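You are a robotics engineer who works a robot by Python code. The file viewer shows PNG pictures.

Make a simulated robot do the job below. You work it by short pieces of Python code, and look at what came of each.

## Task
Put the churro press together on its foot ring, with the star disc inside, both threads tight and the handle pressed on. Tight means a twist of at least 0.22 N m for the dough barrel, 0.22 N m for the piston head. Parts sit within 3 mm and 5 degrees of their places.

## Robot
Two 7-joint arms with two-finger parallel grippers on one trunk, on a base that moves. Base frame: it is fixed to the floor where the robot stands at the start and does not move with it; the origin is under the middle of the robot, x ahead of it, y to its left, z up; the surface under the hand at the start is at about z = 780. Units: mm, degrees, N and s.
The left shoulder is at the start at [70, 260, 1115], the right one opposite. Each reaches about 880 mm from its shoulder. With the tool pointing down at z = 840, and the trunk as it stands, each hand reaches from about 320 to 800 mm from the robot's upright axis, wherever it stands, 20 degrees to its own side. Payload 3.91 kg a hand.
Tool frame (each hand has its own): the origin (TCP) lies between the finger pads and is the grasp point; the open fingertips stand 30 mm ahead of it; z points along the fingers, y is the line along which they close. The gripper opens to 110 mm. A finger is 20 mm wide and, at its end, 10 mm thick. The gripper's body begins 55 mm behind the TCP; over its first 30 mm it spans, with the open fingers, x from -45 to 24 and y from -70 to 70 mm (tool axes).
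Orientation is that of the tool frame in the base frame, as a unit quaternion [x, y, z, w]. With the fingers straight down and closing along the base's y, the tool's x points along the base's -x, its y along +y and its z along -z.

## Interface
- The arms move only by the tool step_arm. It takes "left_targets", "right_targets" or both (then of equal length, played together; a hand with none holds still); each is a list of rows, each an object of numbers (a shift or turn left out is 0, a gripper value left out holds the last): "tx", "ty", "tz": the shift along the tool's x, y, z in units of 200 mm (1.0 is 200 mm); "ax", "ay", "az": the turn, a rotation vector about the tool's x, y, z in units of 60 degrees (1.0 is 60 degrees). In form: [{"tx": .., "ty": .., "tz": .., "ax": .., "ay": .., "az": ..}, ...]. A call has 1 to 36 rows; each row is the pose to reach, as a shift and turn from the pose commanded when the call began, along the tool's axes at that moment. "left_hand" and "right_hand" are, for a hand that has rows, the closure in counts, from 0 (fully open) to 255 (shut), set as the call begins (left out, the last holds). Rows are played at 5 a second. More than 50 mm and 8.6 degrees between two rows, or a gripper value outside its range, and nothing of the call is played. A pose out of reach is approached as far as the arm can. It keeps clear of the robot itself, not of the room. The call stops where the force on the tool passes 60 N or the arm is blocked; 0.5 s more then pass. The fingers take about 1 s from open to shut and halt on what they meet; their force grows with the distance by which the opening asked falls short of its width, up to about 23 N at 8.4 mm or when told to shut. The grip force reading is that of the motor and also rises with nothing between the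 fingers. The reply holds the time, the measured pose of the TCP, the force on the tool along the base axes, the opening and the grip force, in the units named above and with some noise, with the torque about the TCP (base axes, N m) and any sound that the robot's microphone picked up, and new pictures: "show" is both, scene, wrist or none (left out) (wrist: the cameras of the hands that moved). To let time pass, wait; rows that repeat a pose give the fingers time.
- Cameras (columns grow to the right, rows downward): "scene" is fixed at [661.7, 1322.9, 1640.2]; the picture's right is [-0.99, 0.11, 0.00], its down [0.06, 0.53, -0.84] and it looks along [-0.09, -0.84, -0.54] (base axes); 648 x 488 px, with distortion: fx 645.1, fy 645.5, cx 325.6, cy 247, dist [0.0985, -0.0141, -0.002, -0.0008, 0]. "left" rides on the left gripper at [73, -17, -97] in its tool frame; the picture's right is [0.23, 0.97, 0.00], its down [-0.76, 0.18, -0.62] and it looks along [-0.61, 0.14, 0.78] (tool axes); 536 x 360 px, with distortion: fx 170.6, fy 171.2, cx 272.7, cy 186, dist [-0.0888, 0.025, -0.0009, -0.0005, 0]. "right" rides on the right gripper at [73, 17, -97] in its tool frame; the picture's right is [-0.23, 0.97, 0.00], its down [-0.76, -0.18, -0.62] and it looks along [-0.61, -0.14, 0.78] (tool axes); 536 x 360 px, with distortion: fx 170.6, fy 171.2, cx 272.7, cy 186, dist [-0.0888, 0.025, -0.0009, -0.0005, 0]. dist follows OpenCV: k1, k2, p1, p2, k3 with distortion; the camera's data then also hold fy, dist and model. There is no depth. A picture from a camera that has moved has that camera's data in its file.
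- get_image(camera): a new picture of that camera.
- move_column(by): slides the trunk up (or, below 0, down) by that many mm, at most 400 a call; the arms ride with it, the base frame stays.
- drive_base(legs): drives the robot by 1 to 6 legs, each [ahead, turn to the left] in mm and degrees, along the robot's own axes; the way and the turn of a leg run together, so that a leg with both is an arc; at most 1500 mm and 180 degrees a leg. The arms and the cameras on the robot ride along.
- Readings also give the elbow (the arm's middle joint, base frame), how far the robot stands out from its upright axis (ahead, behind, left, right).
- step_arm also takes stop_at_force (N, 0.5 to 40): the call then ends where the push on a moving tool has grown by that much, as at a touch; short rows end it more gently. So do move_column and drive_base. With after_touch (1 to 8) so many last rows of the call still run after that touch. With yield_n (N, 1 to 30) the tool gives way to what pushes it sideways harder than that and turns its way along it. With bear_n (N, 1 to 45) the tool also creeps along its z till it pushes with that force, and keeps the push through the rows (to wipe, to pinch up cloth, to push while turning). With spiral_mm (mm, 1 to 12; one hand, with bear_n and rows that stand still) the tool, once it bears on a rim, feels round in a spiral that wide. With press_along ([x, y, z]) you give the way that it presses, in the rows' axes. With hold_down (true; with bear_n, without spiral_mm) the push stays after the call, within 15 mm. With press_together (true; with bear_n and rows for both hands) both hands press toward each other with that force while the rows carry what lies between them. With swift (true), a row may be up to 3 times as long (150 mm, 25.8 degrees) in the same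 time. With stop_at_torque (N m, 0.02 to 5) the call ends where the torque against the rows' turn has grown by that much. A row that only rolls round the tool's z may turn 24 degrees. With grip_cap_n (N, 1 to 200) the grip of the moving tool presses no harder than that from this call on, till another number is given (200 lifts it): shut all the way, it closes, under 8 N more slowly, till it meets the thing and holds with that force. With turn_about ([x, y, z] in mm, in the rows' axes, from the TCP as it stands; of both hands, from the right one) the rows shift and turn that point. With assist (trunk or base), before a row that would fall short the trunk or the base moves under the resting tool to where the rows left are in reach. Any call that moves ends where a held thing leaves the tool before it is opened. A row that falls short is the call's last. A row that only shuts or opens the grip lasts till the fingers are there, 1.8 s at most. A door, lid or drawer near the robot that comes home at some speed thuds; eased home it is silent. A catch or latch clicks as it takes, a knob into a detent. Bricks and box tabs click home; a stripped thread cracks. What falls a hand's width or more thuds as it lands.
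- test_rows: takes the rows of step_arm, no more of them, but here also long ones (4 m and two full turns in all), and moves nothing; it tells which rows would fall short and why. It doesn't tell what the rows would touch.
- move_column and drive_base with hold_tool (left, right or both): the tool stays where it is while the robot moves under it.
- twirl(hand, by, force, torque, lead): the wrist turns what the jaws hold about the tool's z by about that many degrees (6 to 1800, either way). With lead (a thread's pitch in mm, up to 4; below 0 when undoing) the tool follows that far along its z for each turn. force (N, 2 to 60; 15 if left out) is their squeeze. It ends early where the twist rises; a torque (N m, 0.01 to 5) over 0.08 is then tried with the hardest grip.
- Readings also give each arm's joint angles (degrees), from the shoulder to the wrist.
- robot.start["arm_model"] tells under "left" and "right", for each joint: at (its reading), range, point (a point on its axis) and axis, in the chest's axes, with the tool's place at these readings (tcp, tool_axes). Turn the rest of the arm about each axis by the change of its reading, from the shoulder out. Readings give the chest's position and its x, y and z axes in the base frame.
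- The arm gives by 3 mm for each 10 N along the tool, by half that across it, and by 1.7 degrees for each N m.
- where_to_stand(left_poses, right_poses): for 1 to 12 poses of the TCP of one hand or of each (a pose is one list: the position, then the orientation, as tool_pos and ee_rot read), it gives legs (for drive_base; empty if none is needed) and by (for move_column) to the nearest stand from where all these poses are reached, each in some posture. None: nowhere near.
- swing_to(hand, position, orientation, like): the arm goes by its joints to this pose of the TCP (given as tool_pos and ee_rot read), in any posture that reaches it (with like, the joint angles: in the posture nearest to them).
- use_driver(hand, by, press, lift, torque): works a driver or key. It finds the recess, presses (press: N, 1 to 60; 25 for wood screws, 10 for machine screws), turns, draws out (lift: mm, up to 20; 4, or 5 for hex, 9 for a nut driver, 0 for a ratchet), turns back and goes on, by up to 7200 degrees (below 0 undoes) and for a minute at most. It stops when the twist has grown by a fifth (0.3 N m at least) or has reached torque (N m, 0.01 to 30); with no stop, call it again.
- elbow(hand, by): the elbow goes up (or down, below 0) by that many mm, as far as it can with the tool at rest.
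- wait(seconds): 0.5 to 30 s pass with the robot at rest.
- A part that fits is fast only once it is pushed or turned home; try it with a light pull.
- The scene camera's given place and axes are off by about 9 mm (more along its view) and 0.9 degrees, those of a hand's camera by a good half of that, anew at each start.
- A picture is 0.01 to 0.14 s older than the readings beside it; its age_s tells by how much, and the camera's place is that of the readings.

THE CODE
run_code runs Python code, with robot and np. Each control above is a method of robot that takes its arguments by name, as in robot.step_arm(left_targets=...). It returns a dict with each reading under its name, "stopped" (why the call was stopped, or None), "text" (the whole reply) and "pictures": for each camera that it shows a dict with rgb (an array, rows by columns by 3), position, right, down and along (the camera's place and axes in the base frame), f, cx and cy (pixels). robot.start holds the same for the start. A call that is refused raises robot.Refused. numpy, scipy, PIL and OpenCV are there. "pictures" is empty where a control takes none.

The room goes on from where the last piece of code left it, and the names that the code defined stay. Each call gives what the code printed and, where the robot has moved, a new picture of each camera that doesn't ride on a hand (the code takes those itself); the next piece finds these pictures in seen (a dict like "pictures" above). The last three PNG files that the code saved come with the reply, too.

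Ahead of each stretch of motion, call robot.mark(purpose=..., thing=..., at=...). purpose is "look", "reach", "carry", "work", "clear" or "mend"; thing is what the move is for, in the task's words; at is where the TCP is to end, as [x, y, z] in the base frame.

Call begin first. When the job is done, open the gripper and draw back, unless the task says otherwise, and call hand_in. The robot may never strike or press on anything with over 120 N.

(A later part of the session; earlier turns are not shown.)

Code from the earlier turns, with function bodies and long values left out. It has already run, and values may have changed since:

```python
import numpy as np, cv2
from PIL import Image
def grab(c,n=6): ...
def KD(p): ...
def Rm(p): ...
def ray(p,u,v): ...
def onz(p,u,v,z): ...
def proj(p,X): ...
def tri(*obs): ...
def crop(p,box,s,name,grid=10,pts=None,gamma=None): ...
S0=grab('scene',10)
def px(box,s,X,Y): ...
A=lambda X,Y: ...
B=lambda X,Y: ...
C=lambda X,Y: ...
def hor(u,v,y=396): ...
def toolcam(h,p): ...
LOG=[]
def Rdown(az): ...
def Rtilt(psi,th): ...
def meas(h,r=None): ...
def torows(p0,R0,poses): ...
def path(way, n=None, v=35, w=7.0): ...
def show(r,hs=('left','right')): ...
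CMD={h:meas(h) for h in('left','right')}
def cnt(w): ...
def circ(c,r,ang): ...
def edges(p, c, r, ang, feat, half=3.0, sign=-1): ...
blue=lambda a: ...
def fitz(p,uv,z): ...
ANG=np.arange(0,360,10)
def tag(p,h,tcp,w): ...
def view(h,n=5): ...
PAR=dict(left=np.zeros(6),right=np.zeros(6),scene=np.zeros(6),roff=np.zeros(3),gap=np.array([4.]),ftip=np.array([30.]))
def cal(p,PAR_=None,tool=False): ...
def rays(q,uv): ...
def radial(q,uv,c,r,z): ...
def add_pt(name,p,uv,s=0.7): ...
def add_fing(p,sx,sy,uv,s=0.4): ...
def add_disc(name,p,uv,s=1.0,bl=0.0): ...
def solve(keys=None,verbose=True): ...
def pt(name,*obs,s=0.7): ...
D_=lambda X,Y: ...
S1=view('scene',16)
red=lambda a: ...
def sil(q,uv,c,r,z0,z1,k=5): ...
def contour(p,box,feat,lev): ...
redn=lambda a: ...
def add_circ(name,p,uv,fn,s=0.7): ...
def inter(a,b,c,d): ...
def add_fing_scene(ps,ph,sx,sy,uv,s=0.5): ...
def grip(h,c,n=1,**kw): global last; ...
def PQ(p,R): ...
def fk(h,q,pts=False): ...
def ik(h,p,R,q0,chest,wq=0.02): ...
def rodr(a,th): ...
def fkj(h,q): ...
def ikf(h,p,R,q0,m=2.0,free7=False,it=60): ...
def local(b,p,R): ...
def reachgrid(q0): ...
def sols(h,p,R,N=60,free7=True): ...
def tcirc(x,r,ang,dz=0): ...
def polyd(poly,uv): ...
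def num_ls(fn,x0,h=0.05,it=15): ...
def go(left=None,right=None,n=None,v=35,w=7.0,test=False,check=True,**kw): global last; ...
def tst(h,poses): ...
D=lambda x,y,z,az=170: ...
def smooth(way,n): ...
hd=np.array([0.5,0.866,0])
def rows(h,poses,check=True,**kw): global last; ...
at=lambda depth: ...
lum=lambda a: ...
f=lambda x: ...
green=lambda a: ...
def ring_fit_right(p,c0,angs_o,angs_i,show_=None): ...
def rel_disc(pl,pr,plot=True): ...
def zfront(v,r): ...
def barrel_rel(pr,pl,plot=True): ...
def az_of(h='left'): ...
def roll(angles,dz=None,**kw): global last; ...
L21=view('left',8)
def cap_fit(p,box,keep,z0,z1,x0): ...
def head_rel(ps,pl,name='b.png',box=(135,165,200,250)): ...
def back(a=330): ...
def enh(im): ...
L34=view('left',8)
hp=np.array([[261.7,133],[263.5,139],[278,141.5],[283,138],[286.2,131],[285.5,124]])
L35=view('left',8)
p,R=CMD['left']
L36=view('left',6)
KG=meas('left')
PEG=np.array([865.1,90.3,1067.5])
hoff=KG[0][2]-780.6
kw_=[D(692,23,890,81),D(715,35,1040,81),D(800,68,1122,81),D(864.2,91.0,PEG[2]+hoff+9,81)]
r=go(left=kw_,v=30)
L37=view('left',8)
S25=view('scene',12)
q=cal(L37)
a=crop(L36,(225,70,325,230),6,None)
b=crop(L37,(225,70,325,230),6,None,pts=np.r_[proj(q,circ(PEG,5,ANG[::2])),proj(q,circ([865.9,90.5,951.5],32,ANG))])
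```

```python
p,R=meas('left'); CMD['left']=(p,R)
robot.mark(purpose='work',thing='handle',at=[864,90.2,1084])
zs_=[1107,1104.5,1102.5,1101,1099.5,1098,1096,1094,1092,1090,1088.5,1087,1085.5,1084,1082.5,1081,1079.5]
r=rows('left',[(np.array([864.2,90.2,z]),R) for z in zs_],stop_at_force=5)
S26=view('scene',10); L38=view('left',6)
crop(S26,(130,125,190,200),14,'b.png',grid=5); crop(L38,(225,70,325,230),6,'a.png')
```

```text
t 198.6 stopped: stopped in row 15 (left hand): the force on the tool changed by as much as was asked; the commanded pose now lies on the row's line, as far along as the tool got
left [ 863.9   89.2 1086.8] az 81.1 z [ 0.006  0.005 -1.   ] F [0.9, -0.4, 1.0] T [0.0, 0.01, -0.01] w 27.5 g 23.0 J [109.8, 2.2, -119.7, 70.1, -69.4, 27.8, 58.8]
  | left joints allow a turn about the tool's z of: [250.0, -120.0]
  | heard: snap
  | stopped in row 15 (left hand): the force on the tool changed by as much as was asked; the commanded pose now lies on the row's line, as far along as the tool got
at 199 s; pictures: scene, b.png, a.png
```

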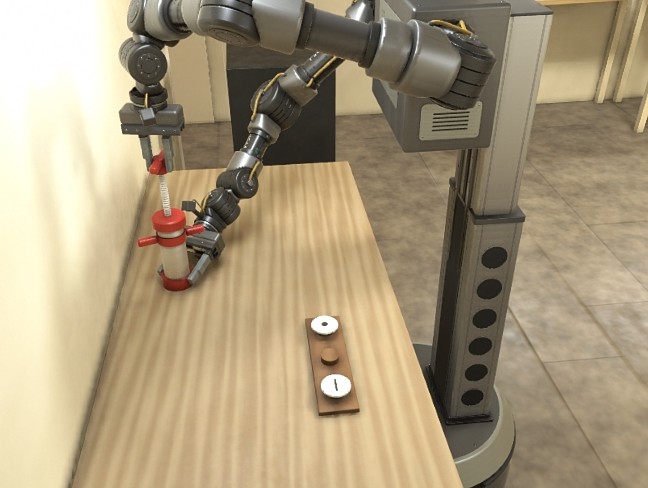

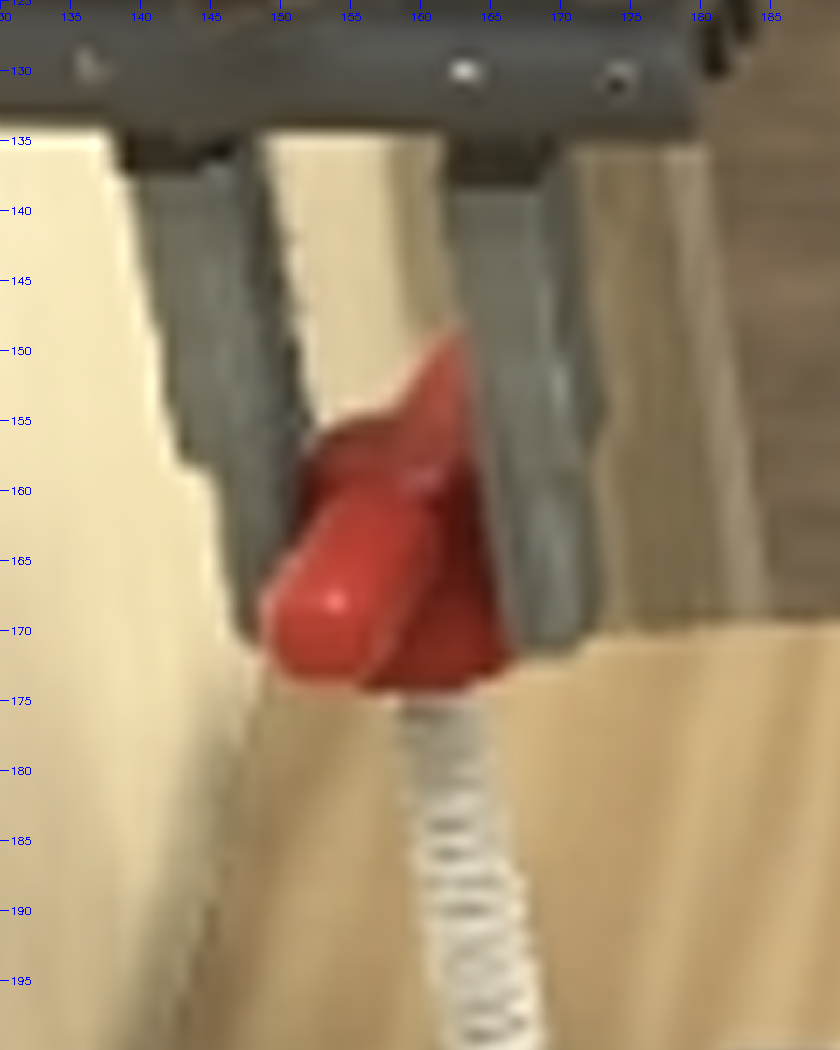

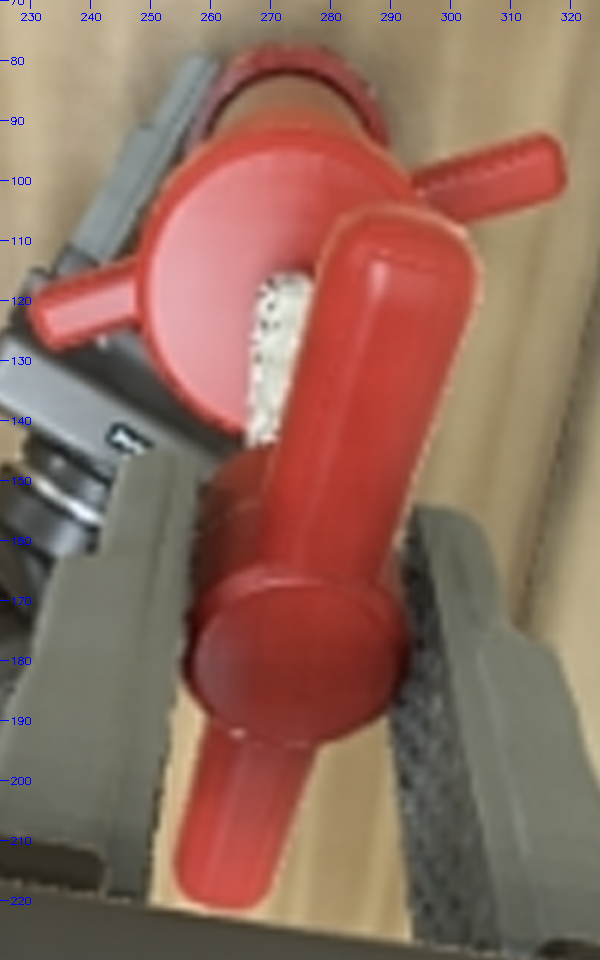

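```python
r=roll([0,0,0,0,0],bear_n=16)
L39=view('left',4)
p,R=meas('left')
rw_=[dict(tz=-z/200) for z in (2,4,5.5,6.5,7.5,8.5,9.5,10.5)]
r=robot.step_arm(left_targets=rw_,stop_at_force=20); last=r; show(r); CMD['left']=meas('left')
S27=view('scene',10); L40=view('left',4)
a=crop(S26,(135,140,185,200),12,None,grid=5); b=crop(S27,(135,140,185,200),12,None,grid=5); Image.fromarray(np.hstack([a,b])).save('b.png')
a=crop(L39,(225,70,325,230),5,None); b=crop(L40,(225,70,325,230),5,None); Image.fromarray(np.hstack([a,b])).save('a.png')
```

```text
t 199.8 stopped: None
left [ 863.5   89.2 1086.6] az 81.4 z [ 0.008  0.007 -1.   ] F [0.7, 2.8, 15.6] T [0.25, 0.09, -0.05] w 27.5 g 22.9 J [109.7, 2.3, -119.6, 70.0, -69.4, 27.7, 58.7]
  | left joints allow a turn about the tool's z of: [250.0, -120.0]
  right [856.2, 75.6, 807.4] [2.8, -0.9, 0.5] [0.01, 0.01, 0.03] 69.0
t 201.7 stopped: None
left [ 865.3   89.9 1088.9] az 81.1 z [ 0.006  0.005 -1.   ] F [-1.1, -0.2, -8.2] T [0.17, -0.01, 0.01] w 27.5 g 22.9 J [109.9, 2.2, -119.6, 69.8, -69.7, 28.0, 58.4]
right [856.9  75.8 808.8] az 59.5 z [ 0.473  0.813 -0.338] F [-0.2, -1.5, 4.3] T [0.01, 0.05, -0.03] w 69.0 g 22.9 J [50.7, 8.9, -102.9, 57.3, 13.8, 5.0, -115.9]
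  | left joints allow a turn about the tool's z of: [250.0, -120.0]
at 202 s; pictures: scene, b.png, a.png
```

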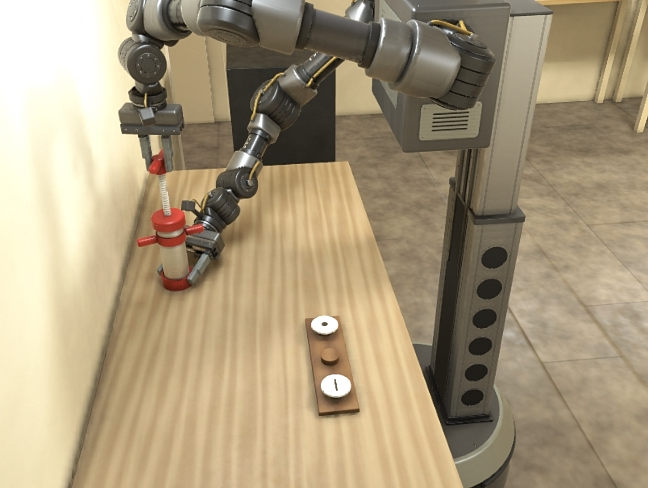

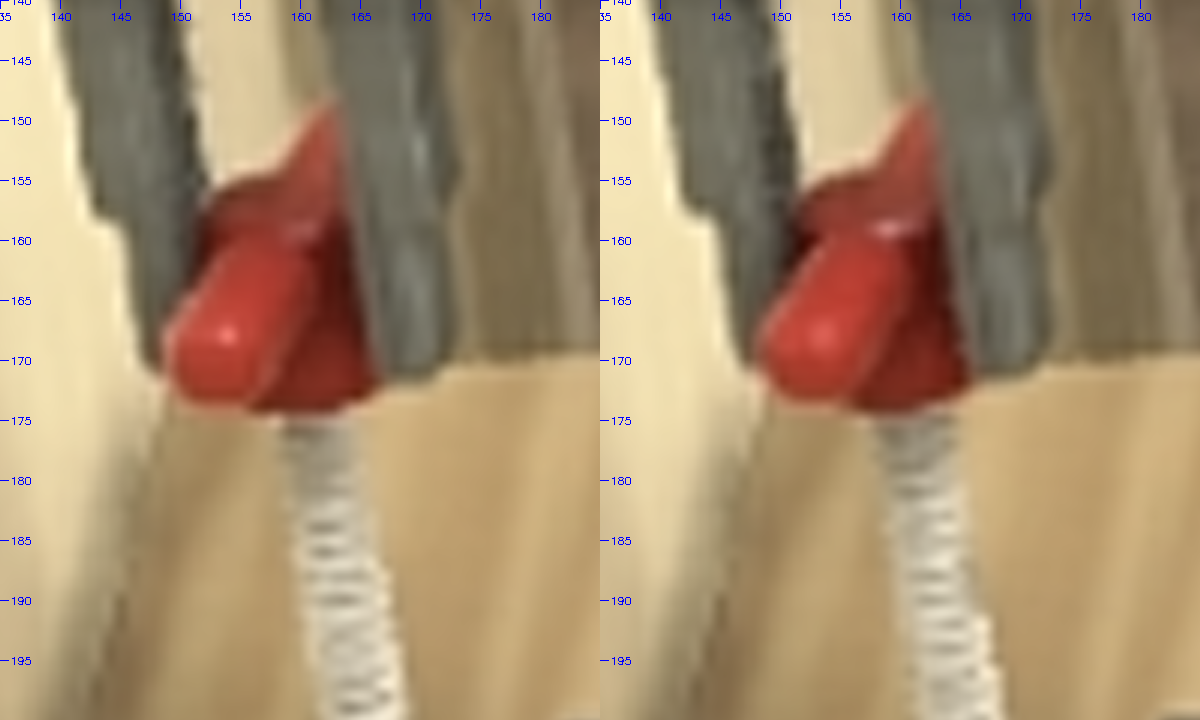

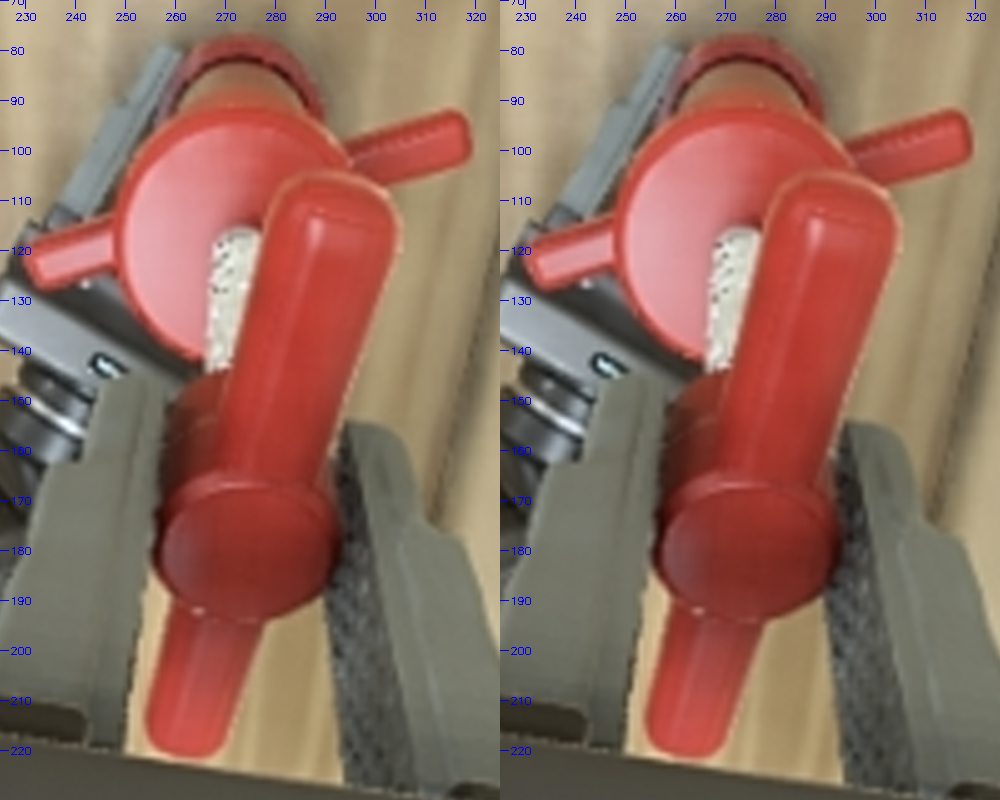

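```python
robot.mark(purpose='work',thing='piston head',at=[864.5,90,1086.6])
ang=[0,0]+list(np.arange(0.6,12.1,0.6))+[12,12]; dz=[2,3.6]+[3.6]*(len(ang)-2)
a0=az_of(); r=roll(ang,dz=dz,stop_at_torque=0.34)
print('turned',a0-az_of())
L41=view('left',6); S28=view('scene',10)
a=crop(L40,(225,70,325,230),6,None); b=crop(L41,(225,70,325,230),6,None); Image.fromarray(np.hstack([a,b])).save('a.png')
```

```text
t 205.6 stopped: stopped in row 11 (left hand): the torque grew by the amount asked; the commanded pose is now the measured one
left [ 863.7   90.7 1088.4] az 76.3 z [ 0.005 -0.003 -1.   ] F [0.4, 0.5, 0.6] T [-0.03, 0.04, 0.04] w 27.5 g 23.6 J [110.0, 2.7, -119.8, 70.8, -68.6, 27.9, 54.3]
  | left joints allow a turn about the tool's z of: [240.0, -120.0]
  | stopped in row 11 (left hand): the torque grew by the amount asked; the commanded pose is now the measured one
  right [857.1, 74.7, 807.3] [-0.8, -1.4, 1.4] [-0.06, 0.06, -0.05] 69.0
turned 4.797278889769075
at 206 s; pictures: scene, a.png
```

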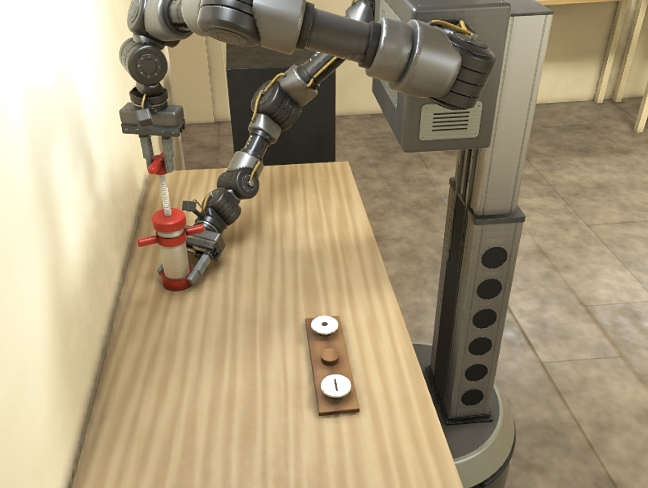

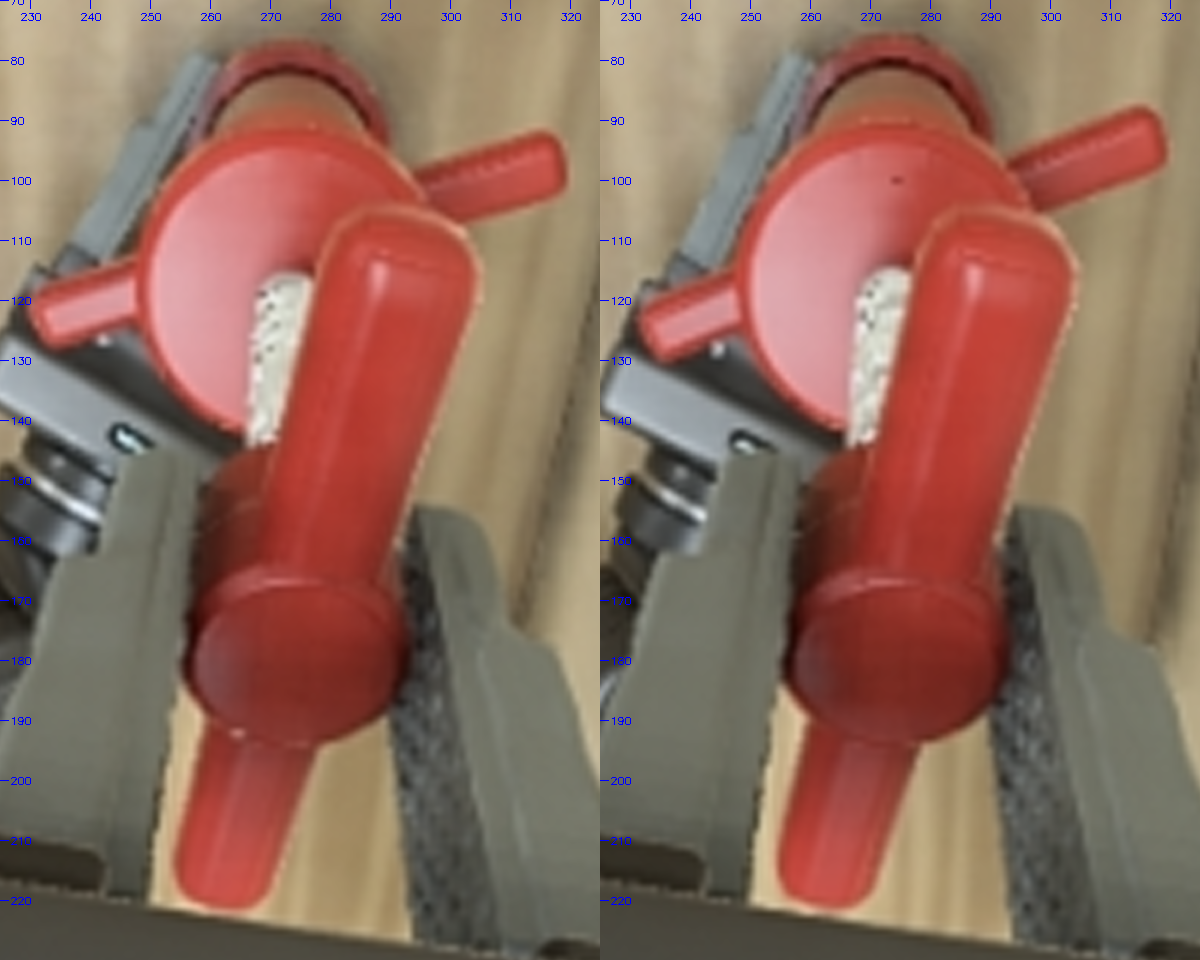

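```python
robot.mark(purpose='clear',thing='churro press',at=[720,200,1170])
r=robot.step_arm(left_targets=[dict(tx=0.0)],right_targets=[dict(tx=0.0)],left_hand=cnt(70),right_hand=cnt(96)); last=r; show(r)
CMD['left']=meas('left'); CMD['right']=meas('right'); pr,Rr_=CMD['right']; pl=CMD['left'][0]
R18=view('right',6)
lw=[D(pl[0]-2,pl[1],1135,78),D(820,115,1165,85),D(720,200,1175,100)]
rw=[(pr-35*hd+[0,0,6],Rr_),(pr-85*hd+[0,0,35],Rr_),(pr-130*hd+[-15,0,110],Rr_)]
r=go(left=lw,right=rw,n=12)
S29=view('scene',14); R19=view('right',8); L42=view('left',8)
crop(S29,(120,135,230,305),6.5,'a.png')
crop(R19,(120,0,420,230),4,'b.png')
crop(L42,(180,40,500,260),4,'c.png')
```

```text
t 206.3 stopped: None
left [ 864.2   90.6 1088. ] az 76.8 z [ 0.004 -0.005 -1.   ] F [0.2, 0.2, 1.0] T [-0.01, -0.01, -0.02] w 69.8 g 0.2 J [109.9, 2.7, -119.7, 70.6, -68.7, 28.0, 54.5]
right [857.3  74.6 807.1] az 59.8 z [ 0.48   0.81  -0.338] F [0.5, 0.7, 0.7] T [0.03, -0.01, 0.01] w 95.7 g 0.2 J [50.4, 8.8, -102.8, 57.3, 14.1, 4.3, -116.2]
  | left joints allow a turn about the tool's z of: [240.0, -120.0]
  | right joints allow a turn about the tool's z of: [270.0, -90.0]
t 209.2 stopped: None
left [ 717.1  199.9 1174.1] az 99.8 z [ 0.003 -0.003 -1.   ] F [0.0, -0.2, -0.7] T [-0.01, 0.02, 0.0] w 69.8 g 0.0 J [126.4, 28.0, -112.6, 116.8, -71.4, 26.3, 96.4]
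right [776.9 -37.1 917.3] az 59.7 z [ 0.48   0.809 -0.339] F [-0.1, 0.5, 0.2] T [0.01, -0.01, 0.0] w 95.7 g 0.0 J [57.3, 36.2, -104.2, 103.3, 13.2, -13.0, -120.8]
  | left joints allow a turn about the tool's z of: [270.0, -70.0]
  | right joints allow a turn about the tool's z of: [330.0, -60.0]
at 209 s; pictures: scene, a.png, b.png, c.png
```

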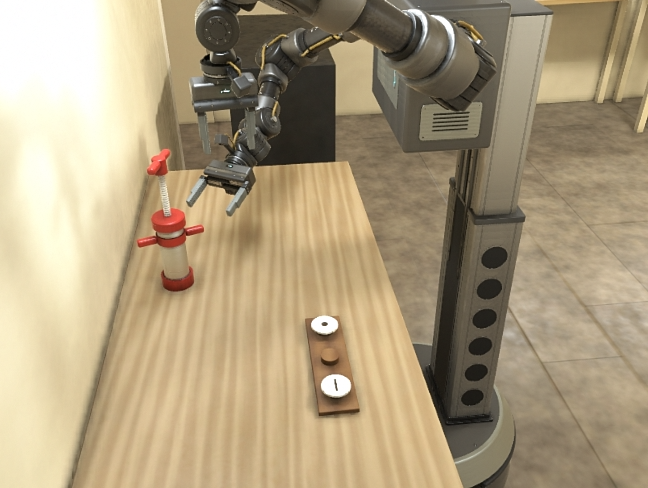

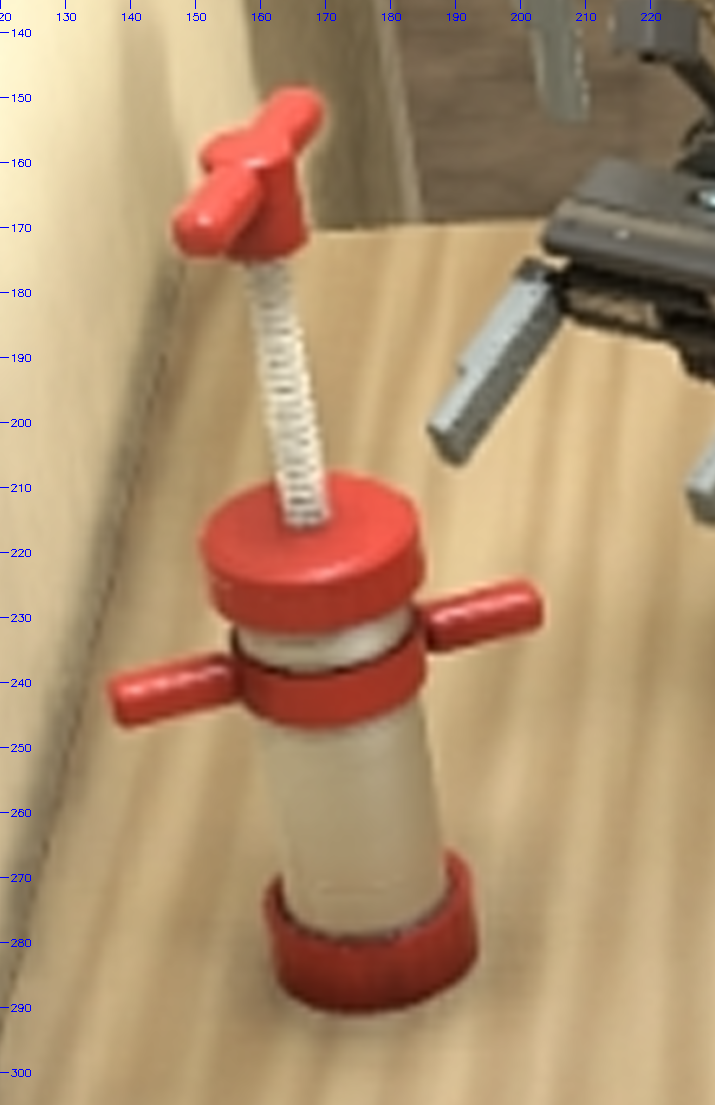

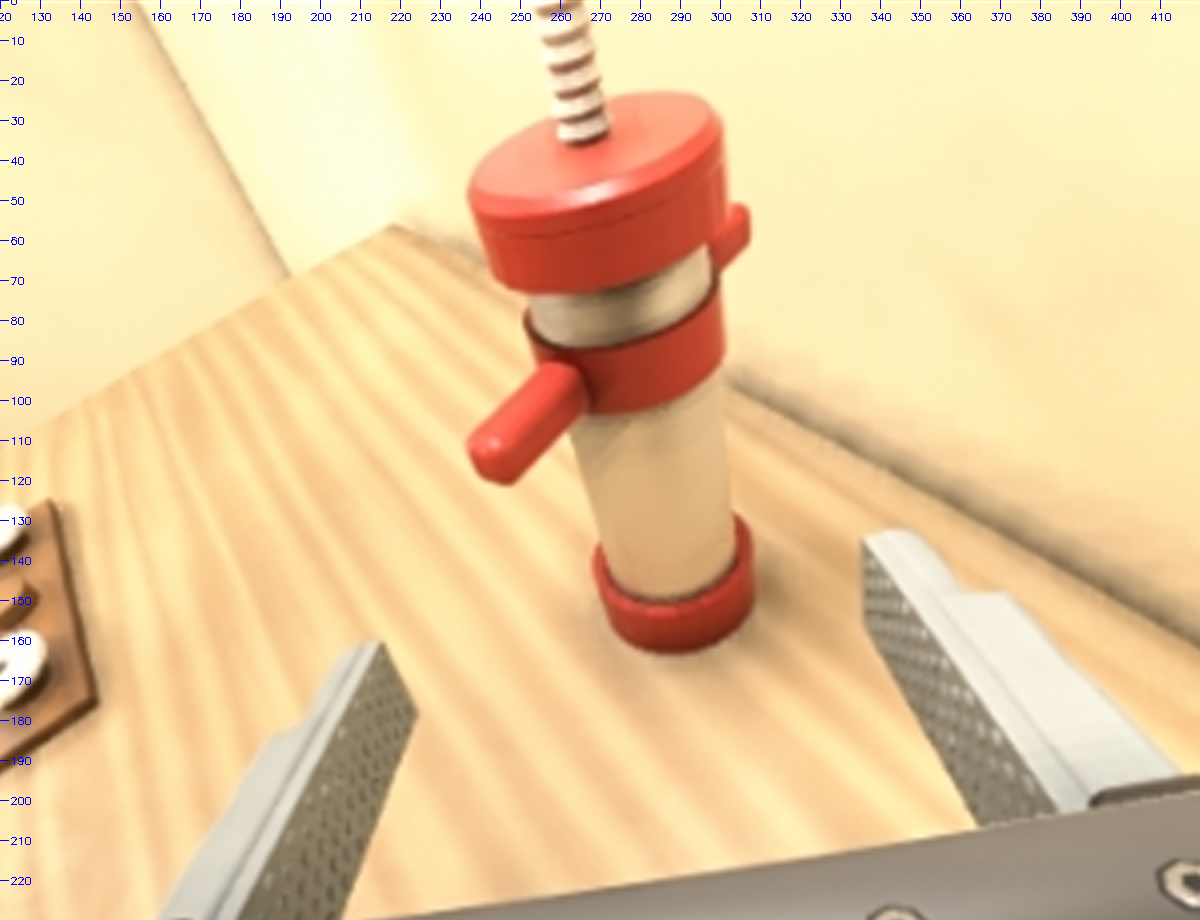

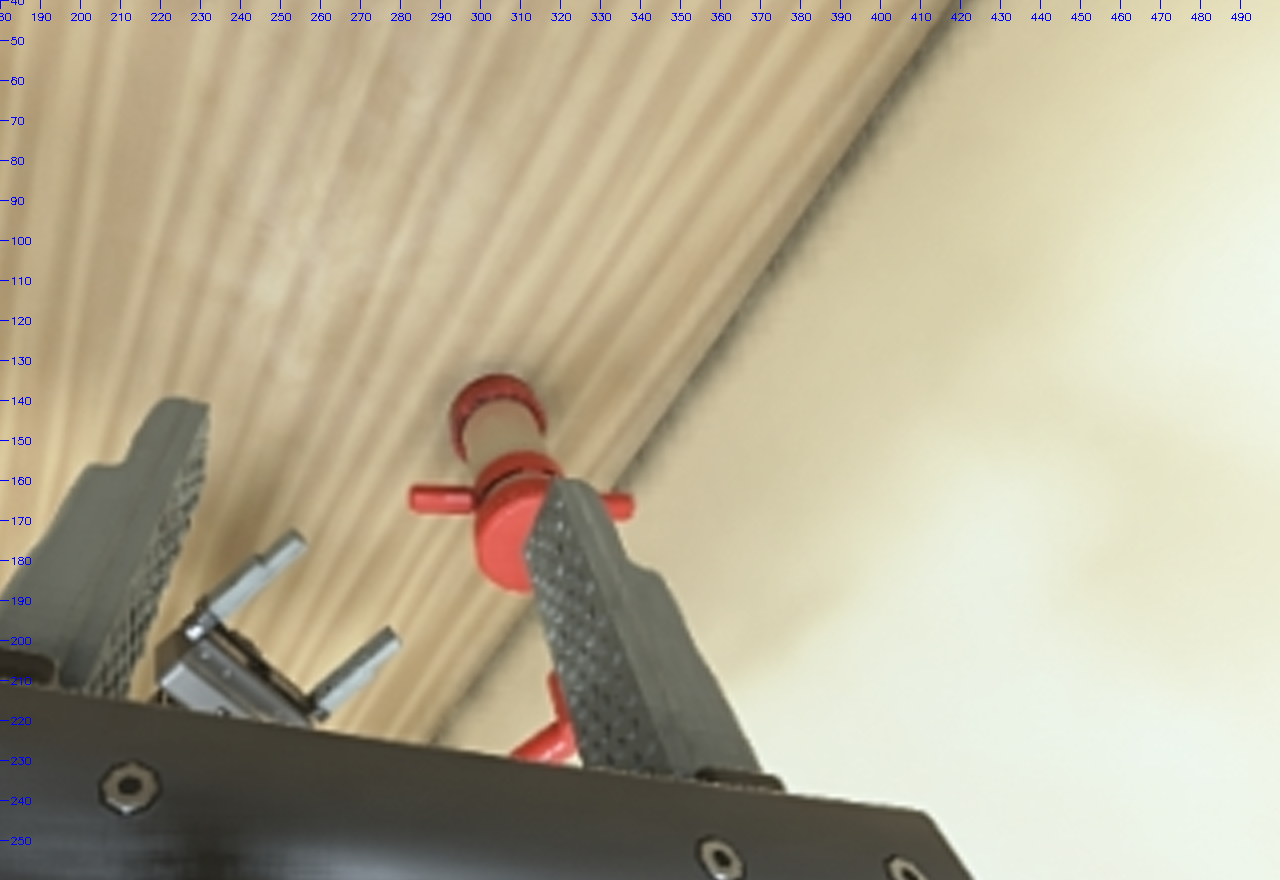

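```python
qs=cal(S29); qr=cal(R19)
uo=edges(qs,np.array([867,90,780.6]),34.5,np.arange(25,171,6),lambda a:-redn(a)*255,half=3,sign=1)
x1,_=num_ls(lambda x:radial(qs,uo,x,34.2,780.6),[867,90])
u0=edges(cal(S1),np.array([909,91,780.6]),34.5,np.arange(25,171,6),lambda a:-redn(a)*255,half=3,sign=1)
x0,_=num_ls(lambda x:radial(cal(S1),u0,x,34.2,780.6),[909,91]); print('ring moved',np.linalg.norm(x1-x0).round(1))
print('rod base',tri((qs,166.9,214.5),(qr,265.7,33.0)),'ring',x1.round(1))
print('hub top',(lambda o,d:(o+d*(90-o[1])/d[1]).round(1))(*ray(qs,157.9,157.5)),'rod base',(lambda o,d:(o+d*(90-o[1])/d[1]).round(1))(*ray(qs,166.9,214.5)))
for nm in ('round','slot'):
    a=fitz(cal(S0),edges(cal(S0),np.r_[PAR[nm],809],27,ANG,blue),809)[0]; b=fitz(qs,edges(qs,np.r_[PAR[nm],809],27,ANG,blue),809)[0]; print(nm,(b-a)[:2].round(1))
print([l for r in LOG for l in r['text'].split('\n') if 'heard' in l])
```

```text
ring moved 41.8
rod base (array([867.7,  91.9, 956.6]), [0.9, 0.9]) ring [867.7  90.1]
hub top [ 868.1   90.  1087.8] rod base [868.7  90.  956.2]
round [-0.2  0.2]
slot [-0.1  0.7]
['heard: snap']
at 209 s; pictures: none, as the robot has not moved
```

Request:
hand_in()

```text
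Handed in.
```

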